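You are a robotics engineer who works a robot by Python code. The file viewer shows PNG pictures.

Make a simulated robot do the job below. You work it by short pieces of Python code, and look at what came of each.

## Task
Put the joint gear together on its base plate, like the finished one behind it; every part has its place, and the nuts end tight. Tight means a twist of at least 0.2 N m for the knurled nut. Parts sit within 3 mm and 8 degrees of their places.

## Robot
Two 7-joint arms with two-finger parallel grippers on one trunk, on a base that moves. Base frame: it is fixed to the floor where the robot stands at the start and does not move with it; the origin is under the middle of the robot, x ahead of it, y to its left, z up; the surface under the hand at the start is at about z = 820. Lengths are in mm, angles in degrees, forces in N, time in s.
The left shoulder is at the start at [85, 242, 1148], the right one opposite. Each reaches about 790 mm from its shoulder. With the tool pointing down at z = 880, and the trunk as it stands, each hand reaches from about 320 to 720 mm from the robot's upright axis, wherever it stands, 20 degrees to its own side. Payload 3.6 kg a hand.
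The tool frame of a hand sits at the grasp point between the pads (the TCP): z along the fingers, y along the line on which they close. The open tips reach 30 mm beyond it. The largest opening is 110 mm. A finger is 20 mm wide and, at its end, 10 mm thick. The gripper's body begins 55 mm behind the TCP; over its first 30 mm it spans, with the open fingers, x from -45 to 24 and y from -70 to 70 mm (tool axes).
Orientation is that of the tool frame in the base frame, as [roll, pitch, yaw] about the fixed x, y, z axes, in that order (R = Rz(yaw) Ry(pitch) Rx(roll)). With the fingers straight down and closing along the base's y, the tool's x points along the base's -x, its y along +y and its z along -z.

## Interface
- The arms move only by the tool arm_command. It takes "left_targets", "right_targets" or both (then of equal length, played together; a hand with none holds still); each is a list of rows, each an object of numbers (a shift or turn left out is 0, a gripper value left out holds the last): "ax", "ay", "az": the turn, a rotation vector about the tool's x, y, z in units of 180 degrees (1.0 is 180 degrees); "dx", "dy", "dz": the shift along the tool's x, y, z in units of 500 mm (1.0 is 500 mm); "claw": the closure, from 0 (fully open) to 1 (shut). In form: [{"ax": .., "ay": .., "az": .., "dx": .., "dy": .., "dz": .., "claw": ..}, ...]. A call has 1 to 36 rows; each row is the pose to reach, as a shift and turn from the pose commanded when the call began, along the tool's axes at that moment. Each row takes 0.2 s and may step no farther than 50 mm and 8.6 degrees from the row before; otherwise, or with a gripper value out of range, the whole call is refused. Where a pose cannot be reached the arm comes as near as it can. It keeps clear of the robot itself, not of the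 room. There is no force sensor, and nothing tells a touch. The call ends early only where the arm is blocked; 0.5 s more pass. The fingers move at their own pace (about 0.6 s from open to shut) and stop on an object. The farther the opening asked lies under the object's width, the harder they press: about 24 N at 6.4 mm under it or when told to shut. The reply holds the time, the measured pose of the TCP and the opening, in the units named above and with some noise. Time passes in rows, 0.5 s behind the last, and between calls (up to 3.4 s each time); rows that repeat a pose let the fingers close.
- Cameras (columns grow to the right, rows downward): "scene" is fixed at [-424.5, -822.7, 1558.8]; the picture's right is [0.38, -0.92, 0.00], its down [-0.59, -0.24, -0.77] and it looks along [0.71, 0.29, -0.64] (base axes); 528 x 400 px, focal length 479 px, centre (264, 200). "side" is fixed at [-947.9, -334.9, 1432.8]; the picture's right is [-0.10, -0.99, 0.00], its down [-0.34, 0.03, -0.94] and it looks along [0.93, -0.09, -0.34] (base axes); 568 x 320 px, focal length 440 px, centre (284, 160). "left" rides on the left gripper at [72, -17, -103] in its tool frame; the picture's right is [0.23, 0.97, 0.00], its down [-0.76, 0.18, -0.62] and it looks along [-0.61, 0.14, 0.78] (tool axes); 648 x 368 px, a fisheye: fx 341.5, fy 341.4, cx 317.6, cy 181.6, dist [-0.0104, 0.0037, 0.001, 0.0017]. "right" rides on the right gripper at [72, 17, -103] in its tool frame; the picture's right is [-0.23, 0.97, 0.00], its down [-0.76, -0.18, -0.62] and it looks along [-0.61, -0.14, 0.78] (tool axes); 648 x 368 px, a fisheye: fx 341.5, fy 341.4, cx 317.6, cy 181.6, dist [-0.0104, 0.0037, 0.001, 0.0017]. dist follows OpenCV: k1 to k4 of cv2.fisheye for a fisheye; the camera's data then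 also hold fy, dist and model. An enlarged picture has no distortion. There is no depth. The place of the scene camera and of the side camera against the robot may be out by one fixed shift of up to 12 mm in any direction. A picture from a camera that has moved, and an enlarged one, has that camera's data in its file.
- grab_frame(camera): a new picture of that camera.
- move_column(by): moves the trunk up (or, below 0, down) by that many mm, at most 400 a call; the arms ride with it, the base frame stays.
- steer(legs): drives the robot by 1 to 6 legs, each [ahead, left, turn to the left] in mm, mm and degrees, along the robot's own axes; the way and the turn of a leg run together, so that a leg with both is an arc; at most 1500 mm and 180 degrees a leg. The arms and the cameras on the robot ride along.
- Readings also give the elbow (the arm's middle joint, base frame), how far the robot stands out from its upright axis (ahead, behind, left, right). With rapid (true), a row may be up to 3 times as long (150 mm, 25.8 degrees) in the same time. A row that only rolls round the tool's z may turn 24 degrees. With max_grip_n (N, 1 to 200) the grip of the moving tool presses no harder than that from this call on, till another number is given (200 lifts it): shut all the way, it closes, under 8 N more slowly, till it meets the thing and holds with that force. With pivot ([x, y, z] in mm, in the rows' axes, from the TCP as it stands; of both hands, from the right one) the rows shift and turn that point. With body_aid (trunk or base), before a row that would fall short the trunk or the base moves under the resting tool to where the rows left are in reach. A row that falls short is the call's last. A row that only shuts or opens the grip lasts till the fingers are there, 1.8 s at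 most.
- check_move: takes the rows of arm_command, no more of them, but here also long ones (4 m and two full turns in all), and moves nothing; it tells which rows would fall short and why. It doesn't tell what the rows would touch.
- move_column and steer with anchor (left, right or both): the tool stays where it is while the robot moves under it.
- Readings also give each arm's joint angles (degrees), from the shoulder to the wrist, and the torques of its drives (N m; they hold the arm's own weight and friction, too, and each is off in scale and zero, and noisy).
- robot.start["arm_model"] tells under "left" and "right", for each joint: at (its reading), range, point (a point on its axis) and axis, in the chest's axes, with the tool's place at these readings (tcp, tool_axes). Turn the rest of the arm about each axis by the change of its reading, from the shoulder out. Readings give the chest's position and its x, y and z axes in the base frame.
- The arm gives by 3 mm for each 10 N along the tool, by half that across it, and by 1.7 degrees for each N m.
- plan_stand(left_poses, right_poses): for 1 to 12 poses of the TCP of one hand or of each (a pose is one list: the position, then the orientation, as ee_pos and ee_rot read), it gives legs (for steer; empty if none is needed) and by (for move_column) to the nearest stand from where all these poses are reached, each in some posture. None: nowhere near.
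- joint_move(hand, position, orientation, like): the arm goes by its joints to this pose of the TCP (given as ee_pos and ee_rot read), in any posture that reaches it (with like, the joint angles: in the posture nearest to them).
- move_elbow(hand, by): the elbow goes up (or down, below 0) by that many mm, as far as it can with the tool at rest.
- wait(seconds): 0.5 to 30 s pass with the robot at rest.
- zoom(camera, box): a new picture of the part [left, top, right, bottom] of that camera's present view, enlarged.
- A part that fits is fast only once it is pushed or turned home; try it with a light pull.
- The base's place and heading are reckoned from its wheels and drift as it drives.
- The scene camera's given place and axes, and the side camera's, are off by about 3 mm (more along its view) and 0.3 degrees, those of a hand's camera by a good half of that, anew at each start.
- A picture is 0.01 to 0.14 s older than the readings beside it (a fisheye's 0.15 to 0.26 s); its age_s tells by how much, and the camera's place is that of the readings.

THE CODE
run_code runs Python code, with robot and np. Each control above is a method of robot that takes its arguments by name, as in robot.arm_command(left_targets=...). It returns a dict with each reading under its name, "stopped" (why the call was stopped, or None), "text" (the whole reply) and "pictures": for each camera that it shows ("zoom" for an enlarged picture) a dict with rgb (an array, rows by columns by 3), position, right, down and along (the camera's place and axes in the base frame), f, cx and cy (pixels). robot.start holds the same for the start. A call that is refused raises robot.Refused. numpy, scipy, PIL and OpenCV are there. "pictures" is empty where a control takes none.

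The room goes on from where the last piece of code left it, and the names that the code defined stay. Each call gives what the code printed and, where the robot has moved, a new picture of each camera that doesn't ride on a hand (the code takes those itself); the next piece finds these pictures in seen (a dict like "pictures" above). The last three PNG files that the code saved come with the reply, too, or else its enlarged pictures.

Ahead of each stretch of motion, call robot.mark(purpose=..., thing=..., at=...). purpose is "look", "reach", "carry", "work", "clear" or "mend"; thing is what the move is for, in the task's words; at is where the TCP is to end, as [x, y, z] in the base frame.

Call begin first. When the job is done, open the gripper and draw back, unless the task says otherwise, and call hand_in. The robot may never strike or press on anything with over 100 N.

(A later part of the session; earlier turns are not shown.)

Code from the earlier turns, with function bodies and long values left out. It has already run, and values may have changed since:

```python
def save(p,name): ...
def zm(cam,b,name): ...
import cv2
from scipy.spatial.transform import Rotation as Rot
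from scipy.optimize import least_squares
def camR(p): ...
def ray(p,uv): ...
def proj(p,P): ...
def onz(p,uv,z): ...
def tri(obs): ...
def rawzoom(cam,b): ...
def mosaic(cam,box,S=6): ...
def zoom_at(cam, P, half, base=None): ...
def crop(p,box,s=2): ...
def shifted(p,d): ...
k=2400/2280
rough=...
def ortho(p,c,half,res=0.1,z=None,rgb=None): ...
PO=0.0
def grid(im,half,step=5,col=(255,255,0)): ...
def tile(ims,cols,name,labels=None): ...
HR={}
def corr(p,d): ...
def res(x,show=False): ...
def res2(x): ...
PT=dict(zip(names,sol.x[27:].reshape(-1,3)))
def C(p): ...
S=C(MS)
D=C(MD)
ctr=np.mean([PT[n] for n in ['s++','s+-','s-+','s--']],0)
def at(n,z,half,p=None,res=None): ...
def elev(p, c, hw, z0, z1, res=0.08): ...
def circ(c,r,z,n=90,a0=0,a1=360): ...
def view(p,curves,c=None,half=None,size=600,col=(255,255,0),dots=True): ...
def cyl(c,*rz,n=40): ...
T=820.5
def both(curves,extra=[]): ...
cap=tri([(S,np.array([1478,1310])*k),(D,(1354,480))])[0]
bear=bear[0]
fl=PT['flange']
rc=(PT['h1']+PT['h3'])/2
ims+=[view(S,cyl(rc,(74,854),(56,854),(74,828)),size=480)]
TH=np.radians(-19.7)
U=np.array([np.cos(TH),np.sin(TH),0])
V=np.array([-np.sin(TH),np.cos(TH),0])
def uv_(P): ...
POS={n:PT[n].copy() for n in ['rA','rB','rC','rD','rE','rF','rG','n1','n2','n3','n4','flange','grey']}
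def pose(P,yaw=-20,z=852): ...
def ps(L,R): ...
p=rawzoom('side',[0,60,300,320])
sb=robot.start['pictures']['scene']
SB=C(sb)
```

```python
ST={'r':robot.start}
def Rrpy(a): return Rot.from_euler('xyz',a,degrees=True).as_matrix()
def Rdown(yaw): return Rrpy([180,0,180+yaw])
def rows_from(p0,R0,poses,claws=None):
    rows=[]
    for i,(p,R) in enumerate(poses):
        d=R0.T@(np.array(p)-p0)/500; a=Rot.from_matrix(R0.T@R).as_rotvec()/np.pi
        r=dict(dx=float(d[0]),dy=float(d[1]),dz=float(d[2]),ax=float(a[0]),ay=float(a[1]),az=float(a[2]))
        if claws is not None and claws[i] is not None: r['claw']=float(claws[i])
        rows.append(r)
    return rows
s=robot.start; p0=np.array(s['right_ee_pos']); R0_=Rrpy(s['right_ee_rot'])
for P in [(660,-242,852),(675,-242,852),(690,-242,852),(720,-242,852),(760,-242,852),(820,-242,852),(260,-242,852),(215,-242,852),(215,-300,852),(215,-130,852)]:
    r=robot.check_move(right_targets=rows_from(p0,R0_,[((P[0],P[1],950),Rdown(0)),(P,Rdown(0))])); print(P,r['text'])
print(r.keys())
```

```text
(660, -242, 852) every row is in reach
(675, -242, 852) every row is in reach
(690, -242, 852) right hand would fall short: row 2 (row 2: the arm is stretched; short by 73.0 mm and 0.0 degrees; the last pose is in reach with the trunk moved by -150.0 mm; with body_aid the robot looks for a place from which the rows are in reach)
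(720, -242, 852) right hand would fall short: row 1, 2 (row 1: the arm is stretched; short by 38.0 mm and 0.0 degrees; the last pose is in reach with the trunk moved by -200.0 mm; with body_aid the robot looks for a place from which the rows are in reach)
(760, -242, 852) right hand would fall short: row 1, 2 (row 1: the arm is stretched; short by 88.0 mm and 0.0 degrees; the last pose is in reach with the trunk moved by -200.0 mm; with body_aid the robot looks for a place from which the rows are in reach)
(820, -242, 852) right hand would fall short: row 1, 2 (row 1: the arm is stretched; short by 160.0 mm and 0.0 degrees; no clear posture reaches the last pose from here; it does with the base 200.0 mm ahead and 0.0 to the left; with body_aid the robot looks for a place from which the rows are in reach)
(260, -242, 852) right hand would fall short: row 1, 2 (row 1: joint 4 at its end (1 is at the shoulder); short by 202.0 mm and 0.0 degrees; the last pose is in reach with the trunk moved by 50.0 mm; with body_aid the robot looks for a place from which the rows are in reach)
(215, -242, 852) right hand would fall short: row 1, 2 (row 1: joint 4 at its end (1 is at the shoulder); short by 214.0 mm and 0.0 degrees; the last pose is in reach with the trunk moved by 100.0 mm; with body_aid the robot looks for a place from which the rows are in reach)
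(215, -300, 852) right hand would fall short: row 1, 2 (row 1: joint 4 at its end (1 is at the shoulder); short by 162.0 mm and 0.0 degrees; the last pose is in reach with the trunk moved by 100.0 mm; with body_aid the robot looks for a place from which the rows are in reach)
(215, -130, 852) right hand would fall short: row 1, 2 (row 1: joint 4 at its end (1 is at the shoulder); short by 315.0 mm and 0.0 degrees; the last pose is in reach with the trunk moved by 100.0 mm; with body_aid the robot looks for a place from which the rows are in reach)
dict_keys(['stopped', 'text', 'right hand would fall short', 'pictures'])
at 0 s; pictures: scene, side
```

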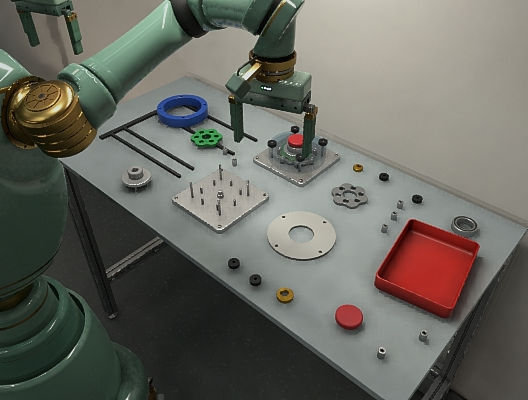

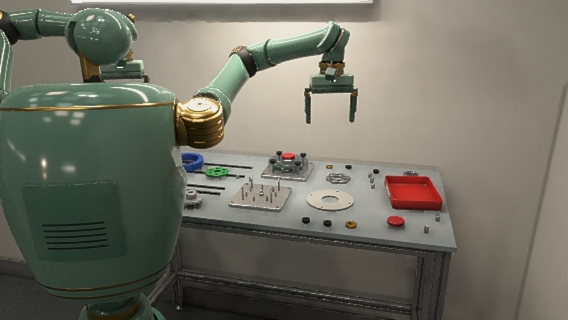

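```python
AM={h:{k:np.array(v,float) for k,v in robot.start['arm_model'][h].items()} for h in ['left','right']}
def rotv(a,t):
    K=np.array([[0,-a[2],a[1]],[a[2],0,-a[0]],[-a[1],a[0],0]]); return np.eye(3)+np.sin(t)*K+(1-np.cos(t))*K@K
def fk(h,q):
    m=AM[h]; R=np.eye(3); t=np.zeros(3); pts=[];axs=[]
    for i in range(7):
        a=m['axis'][i]/np.linalg.norm(m['axis'][i]); c=m['point'][i]
        pts.append(R@c+t); axs.append(R@a)
        Ri=rotv(a,np.radians(q[i]-m['at'][i])); t=t+R@(c-Ri@c); R=R@Ri
    return R@m['tcp']+t,R@m['tool_axes'].T,np.array(pts),np.array(axs)
def chest_of(s): return np.array(s['chest position']),np.array(s['chest axes']).T
cp,cR=chest_of(robot.start)
for h in AM:
    p,R,pts,_=fk(h,AM[h]['at']); print(cp+cR@p,(cR@R).round(2).tolist(),cp+cR@pts[3], np.linalg.norm(pts[3]-pts[1]),np.linalg.norm(pts[5]-pts[3]))
def chest_at(u,v,hd,dz=0):
    a=TH+np.radians(hd); Rz=rotv([0,0,1],a); return u*U+v*V+Rz@np.array([62.4,0,1151+dz]),Rz@cR0
cR0=cR.copy()
def ik(h,P,R,ch,q0,ez=None,it=60):
    cp,cR=ch; P=cR.T@(np.array(P)-cp); R=cR.T@R; q=np.array(q0,float); lo,hi=AM[h]['range'].T
    for _ in range(it):
        p,Rc,pts,ax=fk(h,q)
        e=np.r_[P-p,200*Rot.from_matrix(R@Rc.T).as_rotvec()]
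        J=np.vstack([np.cross(ax,p-pts).T,200*ax.T])
        if ez is not None:
            Je=np.zeros(7); Je[:3]=(np.cross(ax[:3],pts[3]-pts[:3])@cR.T)[:,2]
            J=np.vstack([J,0.3*Je]); e=np.r_[e,0.3*(ez-(cp+cR@pts[3])[2])]
        dq=np.degrees(J.T@np.linalg.solve(J@J.T+25*np.eye(len(e)),e)); m=np.abs(dq).max()
        if m>15: dq*=15/m
        q=np.clip(q+dq,lo,hi)
        if m<0.01: break
    p,Rc,pts,ax=fk(h,q)
    return q,np.linalg.norm(P-p)+200*np.linalg.norm(Rot.from_matrix(R@Rc.T).as_rotvec()),cp+cR@pts[3]
np.set_printoptions(precision=1)
A_=chest_at(90,-280,-8); B_=chest_at(90,-280,12)
qr=AM['right']['at']; ql=AM['left']['at']
for nm,ch in [('A',A_),('B',B_)]:
    for h,ns in [('right',['plate','camL','n1','n2','cap','rG','rF','rE','rC','grey','cover','camS','n3','n4','bear']),('left',['plate','rA','green','flange','ring'])]:
        for n in ns:
            q,e,el=ik(h,[*POS[n][:2],852],Rdown(-20),ch,qr if h=='right' else [100,15,-64,100,-20,-128,0]); print(nm,h,n,q,round(e,1),uv_(el),round(el[2]))
```

```text
[ 347.41   -7.11 1161.67] [[-1.0, -0.0, -0.0], [-0.0, 1.0, 0.0], [0.0, 0.0, -1.0]] [ 314.04  280.35 1356.91] 313.4006700694815 289.4817610834921
[ 196.35 -580.1  1138.06] [[-1.0, -0.0, 0.0], [-0.0, 1.0, -0.0], [-0.0, -0.0, -1.0]] [ 358.03 -351.83 1253.4 ] 313.3910975123576 289.45661160180816
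A right plate [  8.9 -23.  -26.  105.2  39.3 164.   91.8] 353.0 [ 174.  -400.7] 865
A right camL [ 23.8 -23.   25.8 144.   35.5 164.   26.1] 257.1 [ 244.8 -434.3] 870
A right n1 [-13.3 -23.  -23.3 144.   45.9 164.   68.5] 165.1 [  67.1 -386.9] 878
A right n2 [  1.2 -23.   -2.1 144.   37.3 164.   44.5] 244.1 [ 137.  -406.4] 860
A right cap [ 44.  -23.   53.9 133.3  51.8 164.   19.9] 86.5 [ 327.6 -456. ] 910
A right rG [ 64.  -21.   78.1 125.4  69.  135.7  25.1] 0.0 [ 392.7 -480.4] 973
A right rF [ 61.6 -13.6  67.4 106.6  70.1 140.8  38.5] 0.0 [ 389.6 -518.4] 962
A right rE [ 51.3  -9.   11.8  79.2  90.5 162.7  88.2] 0.0 [ 364.9 -519. ] 933
A right rC [ 74.2  -8.1  17.5  34.7 120.2 119.3 128.7] 0.0 [ 429.8 -536.2] 1036
A right grey [ 57.9 -16.6   1.   62.7 110.6 143.6 122.7] 0.0 [ 387.2 -476.3] 967
A right cover [ 29.7 -23.   10.7 119.8  39.6 164.   59.4] 281.1 [ 274.9 -431.8] 884
A right camS [ 90.3 -19.2  20.1   3.1 133.3  94.5 161.1] 77.6 [ 445.3 -479.6] 1122
A right n3 [ 89.9 -13.3  22.8   4.7 131.6  95.3 153.6] 78.6 [ 448.6 -513. ] 1118
A right n4 [ 84.   -5.9  24.   17.  126.3 104.4 137.5] 51.2 [ 443.3 -553.2] 1085
A right bear [ 80.1   3.1  30.7  25.7 121.4 105.1 123.1] 51.7 [ 429.9 -603.4] 1063
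A left plate [   9.3  -23.   -10.5  125.4   26.6 -164.    66.9] 174.7 [ 209.7 -180.7] 862
A left rA [  41.9  -23.    25.3  105.3   32.7 -164.    50. ] 72.3 [ 362.4 -185.7] 913
A left green [  48.3  -23.    38.3  104.1   24.3 -158.8   30.7] 13.8 [ 386.3 -183.8] 929
A left flange [  25.7  -23.    42.4  144.    23.9 -164.     7.8] 200.9 [ 287.6 -168.4] 869
A left ring [  59.4   -1.7   50.7   82.    18.3 -145.6   10.9] 0.0 [451.9 -73.2] 957
B right plate [ 11.5 -23.  -12.6 121.9  35.6 164.   90.4] 304.0 [ 226.5 -367.3] 863
B right camL [107.3 -23.  135.9 144.  105.4  84.2  29.4] 156.9 [ 487.6 -336.9] 1163
B right n1 [-12.8 -23.    0.  144.   49.4 164.   63.5] 219.3 [ 109.8 -398.1] 872
B right n2 [ 30.4 -23.   58.8 144.   49.1 164.   21.7] 227.3 [ 312.7 -378.4] 874
B right cap [ 67.7 -11.9  97.  141.2  71.  134.8  15.4] 0.0 [ 466.7 -409.8] 976
B right rG [ 72.    7.7 102.7 130.   71.9 127.1   9.1] 0.0 [ 494.3 -512.4] 997
B right rF [ 67.2   8.   92.1 114.2  70.3 133.3  24.3] 0.0 [ 484.1 -517.3] 980
B right rE [ 53.2 -12.1  50.8 101.2  67.3 157.8  62.8] 0.0 [ 430.1 -410.1] 933
B right rC [ 53.4   8.   25.3  74.4  99.3 157.1  94.7] 0.0 [ 455.2 -506.3] 941
B right grey [ 49.8 -15.   30.2  91.8  71.8 164.   84. ] 0.0 [ 414.6 -389.6] 928
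B right cover [ 34.8 -23.   34.9 137.2  43.4 164.   51.1] 206.6 [ 337.5 -365.3] 890
B right camS [ 67.   -2.9  18.1  49.8 115.  131.2 132.3] 0.0 [ 488.2 -435.2] 999
B right n3 [ 68.3   2.9  23.7  47.6 114.7 129.1 126.1] 0.0 [ 497.2 -468.6] 1005
B right n4 [ 64.3  10.4  30.2  54.7 110.7 134.8 110.2] 0.0 [ 489.5 -514.2] 989
B right bear [ 69.4  21.8  42.9  42.8 110.3 123.5 104. ] 0.0 [ 495.4 -577.9] 1021
B left plate [   9.6  -23.   -26.1  107.6   33.1 -164.    73.5] 195.0 [ 168.9 -152.7] 865
B left rA [  45.6  -23.    -6.7   79.6   56.2 -162.9   72.6] 10.9 [ 329.7 -109.7] 931
B left green [  49.   -23.     8.6   79.8   40.4 -155.9   50.5] 6.4 [342.1 -99.8] 940
B left flange [   8.4  -23.     1.4  140.8   24.3 -164.    26.2] 178.7 [ 163.1 -141.2] 859
B left ring [  67.4   -9.7   28.5   53.    17.3 -129.9   18.2] 0.0 [395.3  -7.6] 1000
at 0 s; pictures: none, as the robot has not moved
```

```python
def swivel(h,pts,cR):
    Sx,E,W=pts[1],pts[3],pts[5]; n=(W-Sx)/np.linalg.norm(W-Sx); up=cR.T@np.array([0,0,1.]); a=up-n*(up@n); a/=np.linalg.norm(a)
    b=np.cross(n,a)*(1 if h=='right' else -1); e=E-Sx
    return np.degrees(np.arctan2(e@b,e@a))   # 0 = up, 90 = outward
def ik2(h,P,R,ch,q0,sw,it=80):
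    cp,cR=ch; P=cR.T@(np.array(P)-cp); R=cR.T@R; q=np.array(q0,float); lo,hi=AM[h]['range'].T
    for _ in range(it):
        p,Rc,pts,ax=fk(h,q); s0=swivel(h,pts,cR)
        e=np.r_[P-p,200*Rot.from_matrix(R@Rc.T).as_rotvec(),60*np.radians(sw-s0)]
        J=np.vstack([np.cross(ax,p-pts).T,200*ax.T,np.zeros(7)])
        for i in range(4):
            pp=pts.copy()
            for j in (3,5):
                if j>i: pp[j]=pts[j]+1e-3*np.cross(ax[i],pts[j]-pts[i])
            J[6,i]=60*np.radians(swivel(h,pp,cR)-s0)/1e-3
        dq=np.degrees(J.T@np.linalg.solve(J@J.T+9*np.eye(7),e)); m=np.abs(dq).max()
        if m>15: dq*=15/m
        q=np.clip(q+dq,lo,hi)
        if m<0.02: break
    p,Rc,pts,ax=fk(h,q)
    return q,np.linalg.norm(P-p)+200*np.linalg.norm(Rot.from_matrix(R@Rc.T).as_rotvec()),cp+cR@pts[3]
for h in AM: print(swivel(h,fk(h,AM[h]['at'])[2],cR0))
np.set_printoptions(precision=0)
for nm,ch in [('A',A_),('B',B_)]:
    for h,ns in [('right',['plate','camL','n1','n2','cap','rG','rF','rE','rC','grey','cover','camS','n3','bear']),('left',['plate','rA','green','flange','ring'])]:
        for n in ns:
            out=''
            for sw in (40,75):
                q,e,el=ik2(h,[*POS[n][:2],852],Rdown(-20),ch,[110,25,80,100,20,110,0] if h=='right' else [110,25,-80,100,160,-110,150],sw); out+=f' | {q} e{e:.0f} z{el[2]:.0f}'
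            print(nm,h,n,out)
```

```text
58.68518071678431
-87.90312120614722
A right plate  | [170.  10. 147. 144. -60.  37. 172.] e648 z1424 | [159.  25. 147. 144. -73.  43. 172.] e688 z1370
A right camL  | [155.  38. 147. 144.  73. -56. 113.] e435 z1325 | [ 157.   68.  147.  144. -121.   59.  172.] e399 z1221
A right n1  | [170.  26. 147. 144.  86. -76. 145.] e762 z1396 | [ 147.   53.  147.  144. -116.   54.  172.] e558 z1259
A right n2  | [160.  33. 147. 144.  75. -68. 130.] e585 z1353 | [ 150.   61.  147.  144. -122.   57.  172.] e482 z1236
A right cap  | [160.  50. 147. 136. -95.  36. 172.] e271 z1298 | [ 170.   76.  147.  138. -111.   70.  172.] e325 z1198
A right rG  | [170.  60. 147. 126. -98.  42. 172.] e141 z1273 | [ 170.   65.  135.  133. -102.   77.  172.] e420 z1247
A right rF  | [159.  54. 147. 113. -79.  47. 172.] e260 z1282 | [ 170.   75.  147.  117. -107.   81.  172.] e364 z1198
A right rE  | [153.  23. 147. 116. -52.  56. 172.] e574 z1356 | [156.  40. 147. 123. -62.  69. 172.] e657 z1321
A right rC  | [150.  17. 147. 100. -51.  72. 172.] e692 z1357 | [154.  34. 147. 112. -60.  82. 172.] e777 z1333
A right grey  | [157.  12. 147. 122. -41.  54. 172.] e658 z1386 | [157.  29. 147. 130. -48.  58. 172.] e707 z1355
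A right cover  | [158.  16. 147. 144. -52.  29. 172.] e477 z1384 | [155.  37. 147. 144. -71.  41. 172.] e537 z1331
A right camS  | [156.   7. 147. 107. -41.  72. 172.] e792 z1388 | [156.  23. 147. 120. -45.  70. 172.] e836 z1365
A right n3  | [151.   9. 147.  95. -49.  81. 172.] e787 z1369 | [154.  27. 147. 110. -52.  82. 172.] e850 z1351
A right bear  | [141.  21. 147.  73. -65.  86. 172.] e714 z1314 | [148.  34. 147.  87. -85. 115. 172.] e882 z1316
A left plate  | [ 127.    6. -140.  123.  103.  -44.  122.] e0 z1269 | [ 103.   24. -114.  123.  102.  -82.  132.] e0 z1149
A left rA  | [ 127.   28. -147.  105.  122.  -48.   75.] e41 z1255 | [ 103.   46. -112.  105.  110.  -82.   91.] e0 z1145
A left green  | [ 133.   38. -147.  106.  122.  -48.   63.] e129 z1263 | [ 103.   57. -113.  104.  110.  -82.   79.] e0 z1145
A left flange  | [ 170.   42. -147.  144.   87.  -41.  117.] e441 z1366 | [ 106.   75. -131.  144.   83.  -89.  118.] e114 z1137
A left ring  | [ 142.   52. -147.   92.  137.  -55.   31.] e289 z1266 | [  99.   66. -109.   82.  117.  -84.   48.] e0 z1136
B right plate  | [160.  14. 147. 144. -58.  29. 172.] e554 z1394 | [153.  36. 147. 144. -80.  38. 172.] e615 z1325
B right camL  | [170.  66. 137. 144.  56. -61. 111.] e189 z1244 | [170.  49. 116. 144. -99.  69. 172.] e482 z1316
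B right n1  | [156.  45. 147. 144.  64. -80. 152.] e538 z1307 | [ 150.   77.  147.  144. -141.   67.  172.] e482 z1174
B right n2  | [155.  59. 147. 144.  55. -74. 135.] e350 z1251 | [170.  39. 129. 144. -95.  74. 172.] e499 z1355
B right cap  | [170.  45. 113. 142. -86.  40. 172.] e336 z1331 | [170.  46. 119. 141. -92.  80. 172.] e493 z1327
B right rG  | [170.  41. 104. 133. -85.  46. 172.] e371 z1348 | [170.  44. 112. 131. -99.  88. 164.] e516 z1336
B right rF  | [170.  51. 113. 118. -78.  49. 166.] e335 z1309 | [170.  52. 116. 116. -99.  90. 157.] e510 z1303
B right rE  | [155.  47. 147. 111. -67.  49. 172.] e343 z1297 | [165.  69. 147. 115. -92.  75. 172.] e438 z1223
B right rC  | [149.  40. 147.  96. -60.  63. 172.] e471 z1303 | [157.  58. 147. 104. -81.  85. 172.] e591 z1262
B right grey  | [152.  32. 147. 114. -54.  52. 172.] e467 z1333 | [157.  52. 147. 121. -70.  66. 172.] e557 z1285
B right cover  | [155.  39. 147. 142. -82.  25. 172.] e396 z1324 | [ 162.   66.  147.  144. -102.   49.  172.] e433 z1236
B right camS  | [147.  24. 147.  95. -52.  72. 172.] e604 z1334 | [153.  42. 147. 107. -64.  82. 172.] e698 z1308
B right n3  | [145.  29. 147.  88. -57.  74. 172.] e586 z1317 | [152.  46. 147.  99. -72.  91. 172.] e701 z1294
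B right bear  | [142.  48. 147.  72. -65.  73. 164.] e479 z1261 | [155.  62. 147.  82. -97. 100. 167.] e627 z1239
B left plate  | [ 124.  -13. -132.  103.  123.  -48.   98.] e0 z1251 | [ 102.    1. -111.  103.  110.  -82.  114.] e0 z1145
B left rA  | [ 118.    1. -139.   80.  139.  -57.   61.] e0 z1219 | [ 100.   13. -109.   80.  117.  -84.   78.] e0 z1135
B left green  | [ 118.   10. -142.   80.  139.  -57.   51.] e0 z1219 | [ 100.   23. -109.   80.  117.  -84.   68.] e0 z1135
B left flange  | [ 130.   20. -147.  139.   83.  -45.  112.] e24 z1274 | [ 104.   43. -120.  139.   94.  -83.  111.] e0 z1148
B left ring  | [ 110.   19. -143.   53.  152.  -69.   24.] e0 z1173 | [  97.   27. -106.   53.  124.  -87.   38.] e0 z1120
at 0 s; pictures: none, as the robot has not moved
```

```python
def table(stands,hands,seeds,sws=(60,85),z=852,yaw=-20):
  for nm,ch in stands:
    for h,ns in hands:
        for n in ns:
            out=''
            for seed in seeds:
              for sw in sws:
                q,e,el=ik2(h,[*POS[n][:2],z],Rdown(yaw),ch,seed,sw); out+=f' | {q} e{e:.0f} z{el[2]:.0f}'
            print(nm,h,n,out)
RH=('right',['plate','camL','n1','n2','cap','rG','rF','rE','rC','grey','cover','camS','n3','bear']);LH=('left',['plate','rA','green','flange','ring'])
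table([('A',A_),('B',B_)],[RH],[[103,24,-114,100,102,-82,90],[103,24,-114,100,-20,82,-30]],sws=(80,))
table([('B',B_)],[LH],[[103,24,-114,100,102,-82,90],[103,24,-114,100,-20,82,-30]],sws=(80,))
```

```text
A right plate  | [  98.   -3. -107.   99.  110.  -88.  121.] e0 z1126 | [  98.   -3. -107.   99. -121.   88. -110.] e0 z1126
A right camL  | [  96.   65. -115.  144.   91.  -91.  106.] e33 z1123 | [  96.   65. -115.  144. -143.   91. -129.] e33 z1123
A right n1  | [  98.   28. -117.  144.   93.  -90.  139.] e2 z1125 | [  98.   28. -117.  144. -141.   90.  -94.] e2 z1125
A right n2  | [  97.   46. -118.  144.   90.  -92.  126.] e49 z1122 | [  97.   46. -118.  144. -145.   92. -108.] e49 z1122
A right cap  | [  87.   84. -100.  133.   99.  -88.   69.] e0 z1129 | [  87.   84. -100.  133. -133.   88. -163.] e0 z1129
A right rG  | [ 113.   97. -123.  125.  102.  -88.   49.] e0 z1129 | [ 112.   97. -123.  125. -130.   88. -172.] e37 z1129
A right rF  | [ 82.  84. -90. 107. 108. -87.  42.] e0 z1128 | [  82.   84.  -90.  107. -123.   87. -172.] e60 z1128
A right rE  | [  96.   37. -103.   79.  115.  -88.   61.] e0 z1120 | [  96.   37. -103.   79. -117.   88. -171.] e0 z1120
A right rC  | [  93.   13. -101.   35.  124.  -92.   41.] e0 z1103 | [  93.   14. -101.   35. -111.   92. -172.] e77 z1103
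A right grey  | [  95.   15. -103.   63.  119.  -90.   66.] e0 z1115 | [  95.   15. -103.   63. -114.   90. -167.] e0 z1115
A right cover  | [  98.   36. -108.  115.  105.  -87.   99.] e0 z1129 | [  98.   36. -108.  115. -126.   87. -132.] e0 z1129
A right camS  | [  98.  -11.  145.    2. -137.  -95.   46.] e255 z1108 | [ 100.   -1.   77.    2. -164.  164. -172.] e1022 z1151
A right n3  | [ 96.  -1. -54.   7.  73. -90.  42.] e216 z1140 | [  89.    5.  -36.   21. -164.   98. -171.] e259 z1111
A right bear  | [  96.   15.  147.    3. -135.  -89.   14.] e195 z1103 | [  88.   21.    1.   17. -164.  113. -172.] e427 z1111
B right plate  | [  99.   20. -109.  119.  104.  -87.  138.] e0 z1129 | [  99.   20. -109.  119. -127.   87.  -93.] e0 z1129
B right camL  | [ 109.  113. -138.  144.   80.  -98.   95.] e169 z1112 | [ 109.  113. -137.  144. -159.   98. -144.] e169 z1112
B right n1  | [  95.   52. -126.  144.   81.  -97.  156.] e165 z1112 | [  95.   52. -126.  144. -159.   97.  -84.] e165 z1112
B right n2  | [  49.   85.  -84.  144.   76. -102.  128.] e218 z1106 | [  54.   85.  -90.  144. -164.  101. -114.] e210 z1106
B right cap  | [ 103.  125. -118.  141.   94.  -90.   58.] e0 z1126 | [ 103.  125. -118.  141. -138.   90. -172.] e9 z1126
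B right rG  | [ 102.  135. -114.  130.  100.  -88.   36.] e0 z1129 | [ 102.  135. -114.  130. -132.   88. -172.] e84 z1129
B right rF  | [ 104.  120. -112.  114.  106.  -87.   34.] e0 z1129 | [ 104.  120. -112.  114. -125.   87. -172.] e88 z1129
B right rE  | [  93.   73. -100.  101.  110.  -87.   67.] e0 z1126 | [  93.   73. -100.  101. -121.   87. -164.] e0 z1126
B right rC  | [ 93.  56. -99.  74. 116. -89.  57.] e0 z1119 | [  93.   56.  -99.   74. -116.   89. -172.] e12 z1119
B right grey  | [  96.   52. -103.   92.  112.  -88.   79.] e0 z1124 | [  96.   52. -103.   92. -119.   88. -153.] e0 z1124
B right cover  | [  97.   67. -110.  134.   98.  -88.  108.] e0 z1128 | [  97.   67. -110.  134. -134.   89. -124.] e0 z1128
B right camS  | [  94.   28. -100.   50.  121.  -91.   61.] e0 z1109 | [  94.   28. -100.   50. -113.   91. -172.] e3 z1109
B right n3  | [ 93.  34. -99.  48. 122. -91.  52.] e0 z1109 | [  93.   34.  -99.   48. -112.   91. -172.] e33 z1109
B right bear  | [ 89.  55. -94.  43. 122. -91.  27.] e0 z1107 | [  89.   55.  -94.   43. -112.   91. -172.] e124 z1107
B left plate  | [  98.    2. -107.  103.  109.  -87.  116.] e0 z1127 | [  98.    2. -107.  103. -122.   87. -115.] e0 z1127
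B left rA  | [  97.   14. -104.   80.  115.  -88.   80.] e0 z1121 | [  97.   14. -104.   80. -117.   88. -152.] e0 z1121
B left green  | [  97.   24. -104.   80.  115.  -88.   70.] e0 z1121 | [  97.   24. -104.   80. -117.   88. -162.] e0 z1121
B left flange  | [  98.   45. -114.  139.   96.  -89.  111.] e0 z1127 | [  98.   45. -114.  139. -137.   89. -121.] e0 z1127
B left ring  | [  94.   28. -101.   53.  121.  -90.   40.] e0 z1111 | [  94.   28. -101.   53. -113.   90. -172.] e76 z1111
at 0 s; pictures: none, as the robot has not moved
```

```python
np.set_printoptions(precision=2)
def tool_pose(s,h): return np.array(s[h+'_ee_pos'],float),Rrpy(s[h+'_ee_rot'])
def plane_view(p,o,ex,ey,xr,yr,res=0.15):
    a=np.arange(xr[0],xr[1],res); b=np.arange(yr[0],yr[1],res); A,B=np.meshgrid(a,b)
    P=o+A.ravel()[:,None]*ex+B.ravel()[:,None]*ey; uv=proj(p,P).astype(np.float32)-PO
    im=cv2.remap(p['rgb'],uv[:,0].reshape(A.shape),uv[:,1].reshape(A.shape),cv2.INTER_CUBIC)
    for x in np.arange(np.ceil(xr[0]/5)*5,xr[1],5):
        for y in np.arange(np.ceil(yr[0]/5)*5,yr[1],5):
            cv2.circle(im,(int(round((x-xr[0])/res)),int(round((y-yr[0])/res))),2 if (x%25==0 and y%10==0) else 1,(255,0,0) if (x==0 or y==0) else (255,255,0),-1)
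    return im
pr,Rr=tool_pose(robot.start,'right'); pl,Rl=tool_pose(robot.start,'left')
a=C(zoom_at('side',pr+[0,0,20],90)); b=C(zoom_at('scene',pl+[0,0,10],90))
save(a,'a0.png');save(b,'a1.png')
tile([plane_view(a,pr+Rr@[10,0,0],Rr[:,1]*-1,Rr[:,2],(-90,90),(-60,40)),plane_view(b,pl+Rl@[10,0,0],Rl[:,1]*-1,Rl[:,2],(-90,90),(-60,40))],1,'a2.png')
```

```text
at 0 s; pictures: a0.png, a1.png, a2.png
```

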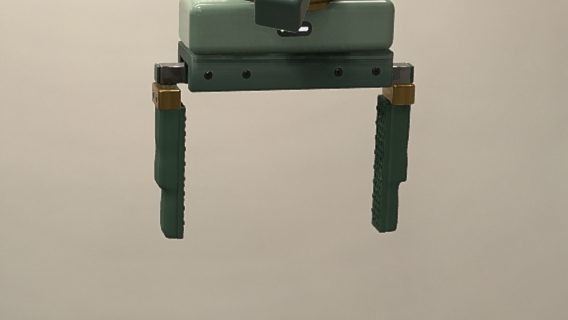

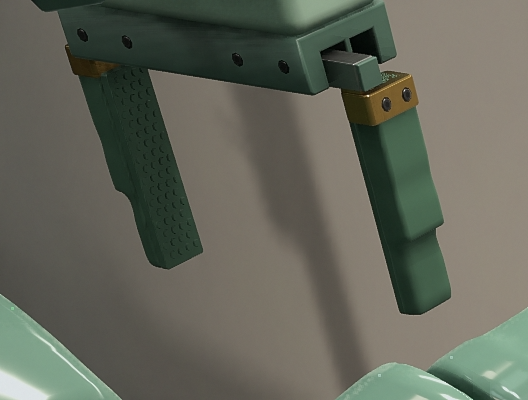

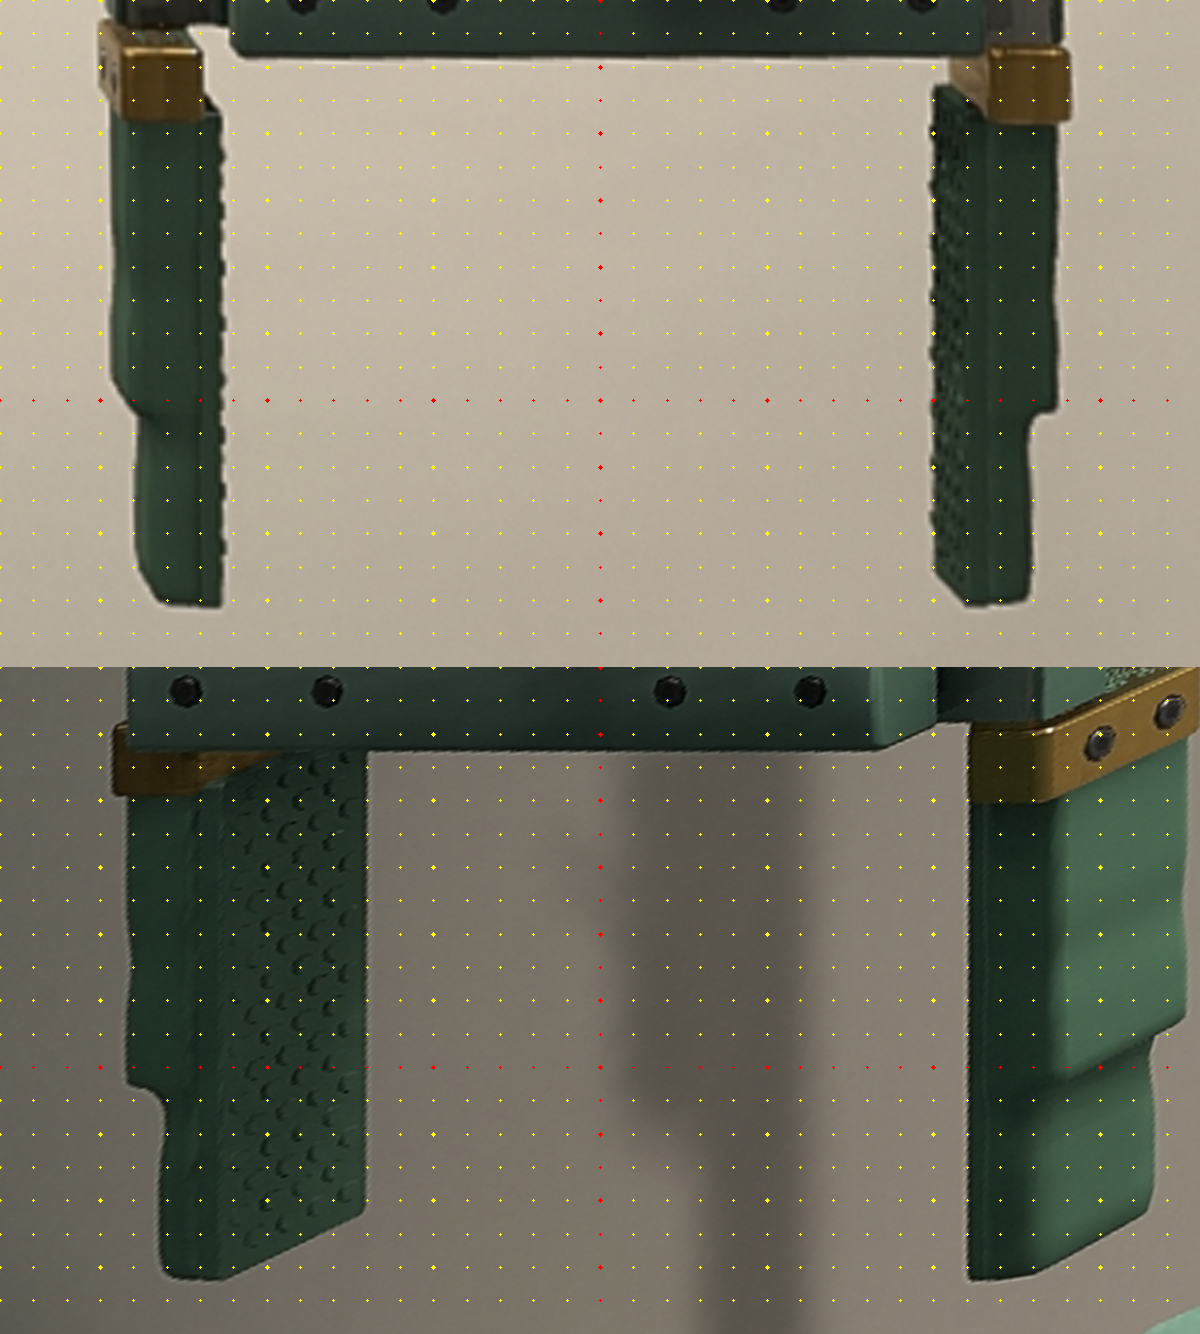

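```python
p=rawzoom('side',[330,0,568,320]);p['cam']='side';save(p,'a0.png')
p=rawzoom('right',[0,0,200,368]);p['cam']='right';save(p,'a1.png')
p=rawzoom('scene',[380,180,528,400]);p['cam']='scene';save(p,'a2.png')
sd_=robot.start['pictures']['side'];sd_['cam']='side';DB=C(sd_)
for uv in [(520,315),(540,200),(562,110)]:
    d=ray(DB,uv)[0];o=DB['position']; 
    for u in (860,900,1000):
        t=(u-o@U)/(d@U);P=o+t*d;print(uv,uv_(P),P[2])
```

```text
(520, 315) [  860.   -1211.44] 217.95326402802402
(520, 315) [  900.   -1225.38] 188.5383166182703
(520, 315) [ 1000.   -1260.22] 115.00094809388543
(540, 200) [  860.   -1193.82] 730.1088455978968
(540, 200) [  900.   -1207.33] 713.1564485009437
(540, 200) [ 1000.  -1241.1] 670.775455758561
(562, 110) [  860.   -1201.43] 1067.7261420457244
(562, 110) [  900.   -1215.13] 1058.9891636513375
(562, 110) [ 1000.   -1249.36] 1037.1467176653705
at 0 s; pictures: a0.png, a1.png, a2.png
```

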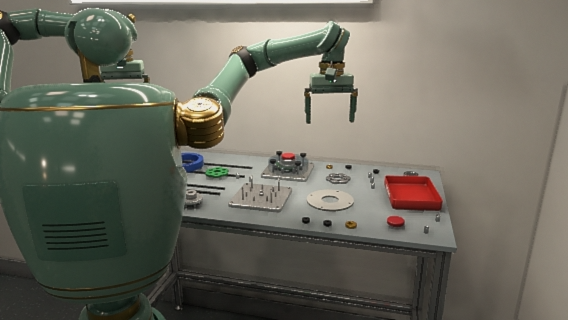

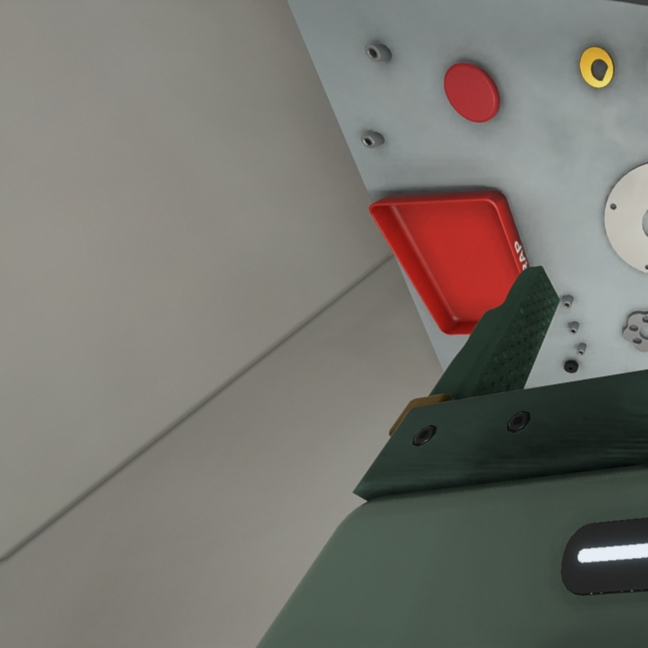

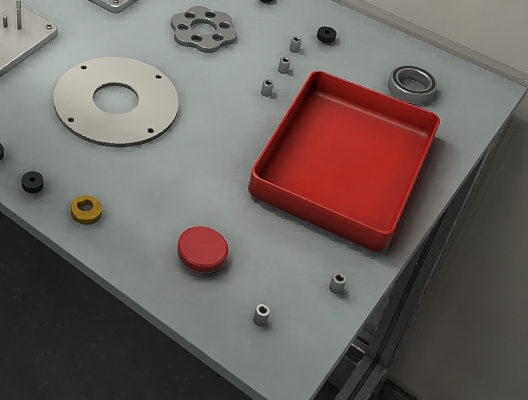

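```python
p=rawzoom('right',[0,0,200,368]);p['cam']='right';q=C(p)
d1=ray(q,[(0,558),(392,257)]); d2=ray(DB,[(520,315),(562,110)]); print([np.degrees(np.arctan2(d[1],d[0])) for d in list(d1)+list(d2)])
t=np.linalg.solve(np.c_[d1[0,:2],-d2[1,:2]],DB['position'][:2]-q['position'][:2]); print('corner',uv_(q['position']+t[0]*d1[0]))
from scipy.ndimage import map_coordinates,gaussian_filter1d
def fimg(p):
    if '_f' not in p: p['_f']=cv2.GaussianBlur(np.sqrt(p['rgb'].astype(np.float32)+4)*16,(0,0),0.7)
    return p['_f']
def find_edges(p,P,P2,w,pol=0,minstr=2.0):
    a=proj(p,P); b=proj(p,P2); t=b-a; t/=np.linalg.norm(t,axis=1)[:,None]+1e-12; n=np.c_[t[:,1],-t[:,0]]
    s=np.arange(-w-1.5,w+1.51,0.25); im=fimg(p); H,W=im.shape[:2]; prof=0
    for k_ in (-1.5,0,1.5):
        xy=(a[:,None,:]+s[None,:,None]*n[:,None,:]+k_*t[:,None,:]-PO).astype(np.float32)
        prof=prof+cv2.remap(im,xy[...,0],xy[...,1],cv2.INTER_LINEAR,borderMode=cv2.BORDER_REPLICATE)/3
    g=gaussian_filter1d(prof,2.5,axis=1,order=1)*4; m=np.linalg.norm(g,axis=2)/1.732
    pol=np.broadcast_to(pol,len(a))[:,None]
    m=np.where((pol==0)|(np.sign(g.sum(2))==pol),m,0)
    pk=(m>=np.roll(m,1,1))&(m>np.roll(m,-1,1)); pk[:,:4]=False; pk[:,-4:]=False
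    sc_=np.where(pk,m*np.exp(-0.5*(s/(w*0.9))**2),0); i=sc_.argmax(1); r=np.arange(len(a)); i=np.clip(i,1,len(s)-2)
    y0,y1,y2=m[r,i-1],m[r,i],m[r,i+1]; off=s[i]+0.25*np.clip(0.5*(y0-y2)/(y0-2*y1+y2-1e-9),-1,1)
    ok=(sc_[r,i]>0)&(y1>minstr)&(a[:,0]>w+3)&(a[:,1]>w+3)&(a[:,0]<W-w-3)&(a[:,1]<H-w-3)
    return a+off[:,None]*n,n,ok,y1
def fit(model,x0,pics,free,ws=(6,3,2),prior=None,mask=None,verbose=True,minstr=2.0):
    # model(x:dict,pic)-> (P,P2,pol); the set of samples must not depend on small changes of x
    x=dict(x0)
    for w in ws:
        E=[]
        for p in pics:
            P,P2,pol=model(x,p); e,n,ok,st=find_edges(p,P,P2,w,pol,minstr)
            if mask is not None: ok&=mask(p,P)
            E.append((e,n,ok))
        def rs(v):
            y=dict(x); y.update(zip(free,v)); r=[]
            for p,(e,n,ok) in zip(pics,E): r.append(((proj(p,model(y,p)[0])-e)*n).sum(1)[ok])
            if prior: r.append([(y[k_]-m_)/s_ for k_,(m_,s_) in prior.items()])
            return np.concatenate(r)
        so=least_squares(rs,[x[k_] for k_ in free],loss='cauchy',f_scale=max(0.5,w/5),x_scale=1.0,diff_step=None); x.update(zip(free,so.x))
    if verbose: print({k_:round(float(x[k_]),2) for k_ in free},'n',[int(e[2].sum()) for e in E],'med',np.median(np.abs(so.fun)).round(2))
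    return x
def az_to(p,c): d=p['position'][:2]-np.array(c[:2]); return np.degrees(np.arctan2(d[1],d[0]))
def arc(c,r,z,a0,a1,n,pol=0):
    return circ(c,r,z,n,a0,a1),circ(c,r,z,n,a0+0.2,a1+0.2),np.full(n,pol)
def near(p,c,r,z,n=20,span=80,pol=0): a=az_to(p,c); return arc(c,r,z,a-span,a+span,n,pol)
def far(p,c,r,z,n=20,span=80,pol=0): a=az_to(p,c)+180; return arc(c,r,z,a-span,a+span,n,pol)
def full(c,r,z,n=40,pol=0): return arc(c,r,z,0,360-360/n,n,pol)
def sides(p,c,r,z0,z1,n=6,pol=0,which=(1,-1)):
    d=np.linalg.norm(p['position'][:2]-np.array(c[:2])); a=np.radians(az_to(p,c)); b=np.arccos(min(1,r/d)); out=[]
    for sg in which:
        z=np.linspace(z0,z1,n); P=np.c_[np.full(n,c[0]+r*np.cos(a+sg*b)),np.full(n,c[1]+r*np.sin(a+sg*b)),z]
        out.append((P,P+[0,0,0.05*sg],np.full(n,pol)))
    return cat(out)
def seg(a,b,n,pol=0):
    a=np.array(a,float);b=np.array(b,float);P=a+np.linspace(0,1,n)[:,None]*(b-a); return P,P+(b-a)/np.linalg.norm(b-a)*0.05,np.full(n,pol)
def cat(L): return tuple(np.concatenate([l[i] for l in L]) for i in range(3))
def pol2(c,r,a): a=np.radians(a); return np.array([c[0]+r*np.cos(a),c[1]+r*np.sin(a)])
def show(model,x,pics,name,size=700,cols=None,**kw): tile([view(p,[model(x,p)[0]],size=size,**kw) for p in pics],cols or min(len(pics),3),name)
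def cyclo(t,Rp=48,e=3,rr=7):
    # valley at t=0
    N=7; x=Rp*np.cos(t)-e*np.cos(N*t); y=Rp*np.sin(t)-e*np.sin(N*t)
    dx=-Rp*np.sin(t)+e*N*np.sin(N*t); dy=Rp*np.cos(t)-e*N*np.cos(N*t); L=np.hypot(dx,dy)
    return np.c_[x-rr*dy/L,y+rr*dx/L]
def tilt(x,P):
    if 'tx' not in x: return P
    c=np.array([x['x'],x['y'],x['z']]); return c+Rot.from_rotvec(np.radians([x['tx'],x['ty'],0])).apply(P-c)
def m_disc(x,p):
    c=(x['x'],x['y']); t=np.linspace(0,2*np.pi,120,endpoint=False); a=np.radians(x['a']+x['ph']); R=np.array([[np.cos(a),-np.sin(a)],[np.sin(a),np.cos(a)]])
    f=lambda t:np.c_[cyclo(t,x['Rp'],x['e'],x['rr'])@R.T+c,np.full(len(t),x['z']-x['ch'])]
    L=[(f(t),f(t+1e-3),np.zeros(len(t))),full(c,x['rc'],x['z'],40)]
    for i in range(6): L.append(full(pol2(c,x['rp'],x['a']+60*i),x['rh'],x['z'],20))
    P,P2,pol=cat(L); return tilt(x,P),tilt(x,P2),pol
for n,P,h in [('camL',POS['camL'],30),('cap',POS['cap'],40),('rG',POS['rG'],30)]:
    try: HR[n]=zoom_at('right',P,h)
    except Exception as e: print(n,e)
g=dict(x=469.5,y=-671.5,z=829.5,a=-3.5,ph=0,Rp=48,e=3,rr=7,ch=0.4,rc=17.2,rp=27,rh=7.5)
pics=[S,D,C(HR['grey'])]
GREY=fit(m_disc,g,pics,['x','y','z','a','e','rr','rc','rp','rh']); show(m_disc,GREY,pics,'a0.png',600)
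g=dict(GREY,x=556.8,y=-242.2,z=837,a=-2.5,ph=30,rc=13.5,tx=0,ty=0)
pics=[S,D]
GREEN=fit(m_disc,g,pics,['x','y','z','a','rc','tx','ty']); show(m_disc,GREEN,pics,'a1.png',700)
```

```text
[np.float64(-71.9121427145064), np.float64(-71.50671735905209), np.float64(-38.91010078908404), np.float64(-38.59833765751581)]
corner [  859.96 -1201.42]
camL -3.818195641736555 is not a number from 0 to 368
{'x': 469.8, 'y': -671.59, 'z': 827.94, 'a': -4.3, 'e': 3.45, 'rr': 7.08, 'rc': 17.44, 'rp': 27.43, 'rh': 7.43} n [277, 278, 257] med 0.45
{'x': 557.66, 'y': -240.95, 'z': 835.99, 'a': -2.96, 'rc': 12.9, 'tx': 0.12, 'ty': -0.02} n [280, 280] med 0.51
at 0 s; pictures: a0.png, a1.png
```

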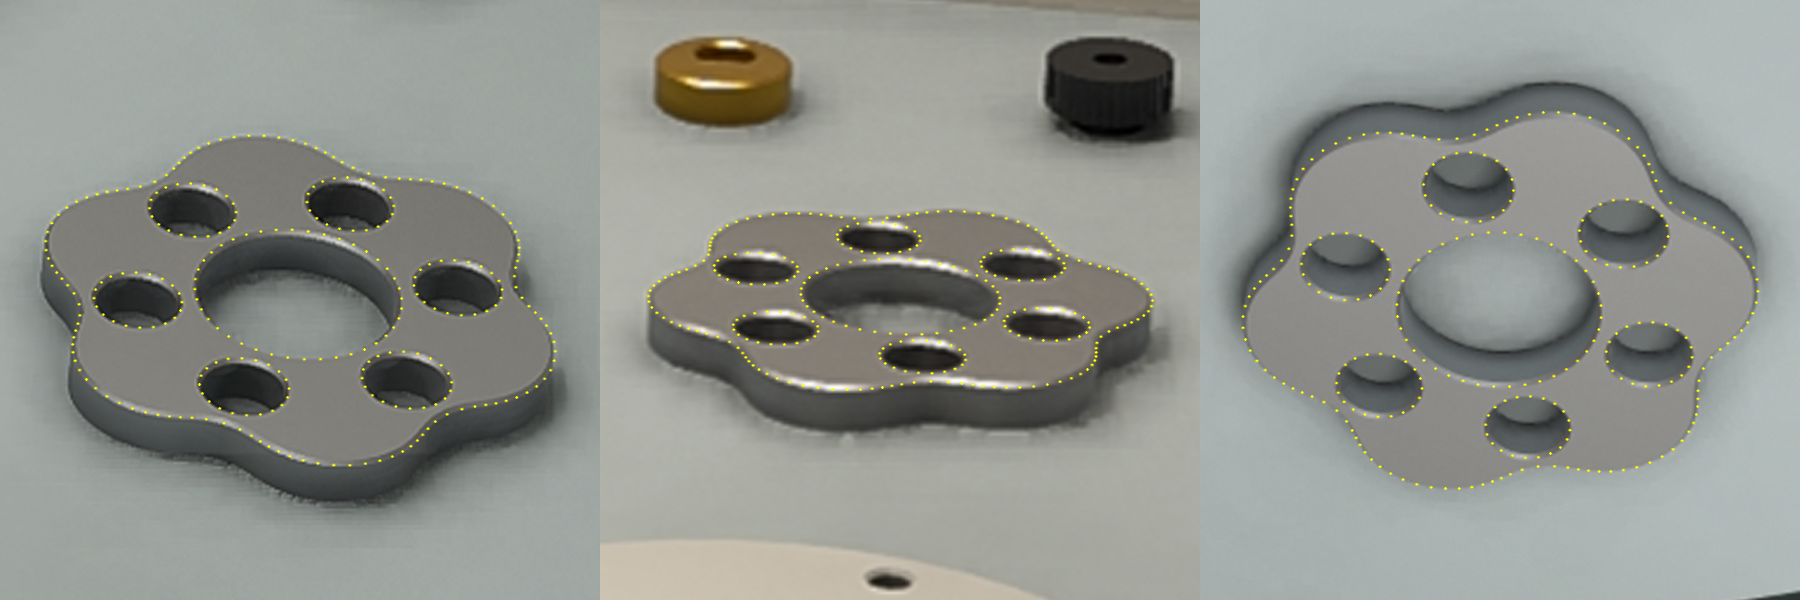

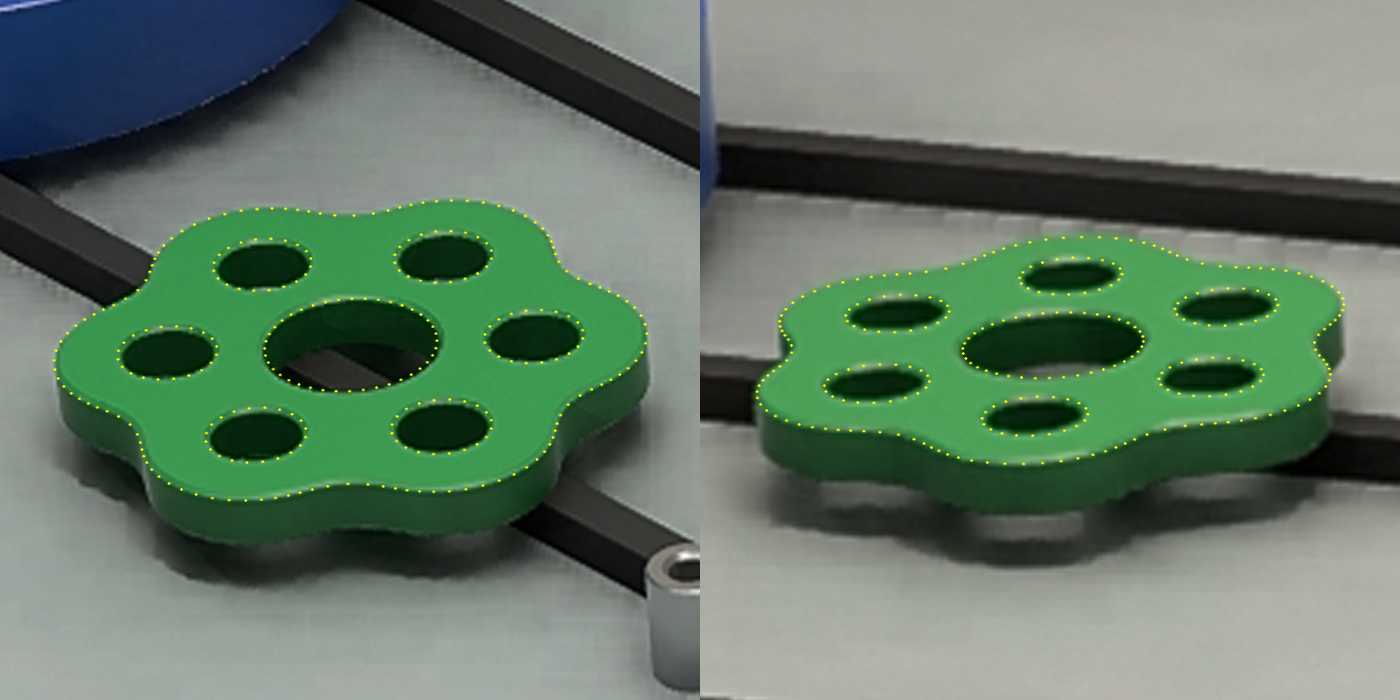

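```python
def pin_xy(x,i): return pol2((x['x'],x['y']),x['Rp'],x['a']-90+360/7*i)
def stud_xy(x,i): return pol2((x['x'],x['y']),x['Rs'],x['a']+45+90*i)
def screw_xy(x,i): return pol2((x['x'],x['y']),x['Rc'],x['a']+45+90*i)
def m_plate(x,p):
    L=[];z=x['z']
    for i in x.get('pins',range(7)):
        c=pin_xy(x,i); L+=[sides(p,c,x['rpin'],z+3,z+x['hp']-2,6),near(p,c,x['rpin'],z,7,60),far(p,c,x['rpin']-0.5,z+x['hp'],7,50)]
    for i in x.get('studs',range(4)):
        c=stud_xy(x,i); zb=x.get('zb',0)
        L+=[sides(p,c,x['rst'],z+zb+3,z+x['hs']-3,10),far(p,c,x['rst']-0.5,z+x['hs'],7,50)]
        if zb==0: L+=[near(p,c,x['rst'],z,7,60)]
    for i in x.get('screws',range(4)):
        c=screw_xy(x,i); L+=[near(p,c,x['rsc'],z,10,70),far(p,c,x['rsc']-0.3,z+x['hsc'],10,70)]
    return tilt(x,cat(L)[0]),tilt(x,cat(L)[1]),cat(L)[2]
g=dict(x=342.6,y=-391.3,z=830.3,a=-19.7,Rp=48,Rs=66,Rc=104.65,rpin=2.8,hp=17.5,rst=3,hs=46,rsc=4.3,hsc=3)
pics=[S,D]
PL=fit(m_plate,g,pics,['x','y','z','a','Rp','Rs','Rc','rpin','hp','rst','hs','rsc','hsc'],ws=(4,3,2)); show(m_plate,PL,pics,'a0.png',950)
def m_cam(x,p):
    c=np.array([x['x'],x['y']]); z=x['z']; a=x['a']; h=pol2(c,x['e'],a); hf=np.degrees(np.arccos(np.clip(x['df']/x['rh'],-1,1)))
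    L=[full(c,x['r'],z-0.4,50),near(p,c,x['r'],z-x['h']+0.3,20,80),arc(h,x['rh'],z,a+hf+5,a+355-hf,30),seg([*pol2(h,x['rh'],a-hf+6)*0+pol2(pol2(h,x['df'],a),x['rh']*np.sin(np.radians(hf))*0.85,a-90),z],[*pol2(pol2(h,x['df'],a),x['rh']*np.sin(np.radians(hf))*0.85,a+90),z],14)]
    P,P2,pol=cat(L); return tilt(x,P),tilt(x,P2),pol
CAML=fit(m_cam,dict(x=129.5,y=-634.4,z=828,a=47,r=16.3,h=8,e=3.5,rh=8.7,df=5.5),[S,D],['x','y','z','a','r','e','rh','df'],ws=(4,3,2))
CAMS=fit(m_cam,dict(x=586,y=-663.2,z=828,a=165,r=12.5,h=8,e=-3.5,rh=6.5,df=4),[S,D],['x','y','z','a','r','e','rh','df'],ws=(4,3,2))
tile([view(p,[m_cam(x,p)[0]],size=480) for x in (CAML,CAMS) for p in (S,D)],4,'a1.png')
```

```text
{'x': 342.71, 'y': -391.22, 'z': 831.28, 'a': -19.7, 'Rp': 47.9, 'Rs': 65.88, 'Rc': 104.47, 'rpin': 2.93, 'hp': 16.21, 'rst': 2.85, 'hs': 44.93, 'rsc': 4.21, 'hsc': 2.08} n [386, 397] med 0.21
code23:52: RuntimeWarning: invalid value encountered in divide
  a=np.array(a,float);b=np.array(b,float);P=a+np.linspace(0,1,n)[:,None]*(b-a); return P,P+(b-a)/np.linalg.norm(b-a)*0.05,np.full(n,pol)
{'x': 129.39, 'y': -634.58, 'z': 827.86, 'a': 44.28, 'r': 16.46, 'e': 3.65, 'rh': 8.61, 'df': 6.07} n [114, 114] med 0.24
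{'x': 587.14, 'y': -663.46, 'z': 827.88, 'a': 164.58, 'r': 12.93, 'e': -3.12, 'rh': 5.66, 'df': 3.18} n [114, 114] med 0.28
at 0 s; pictures: a0.png, a1.png
```

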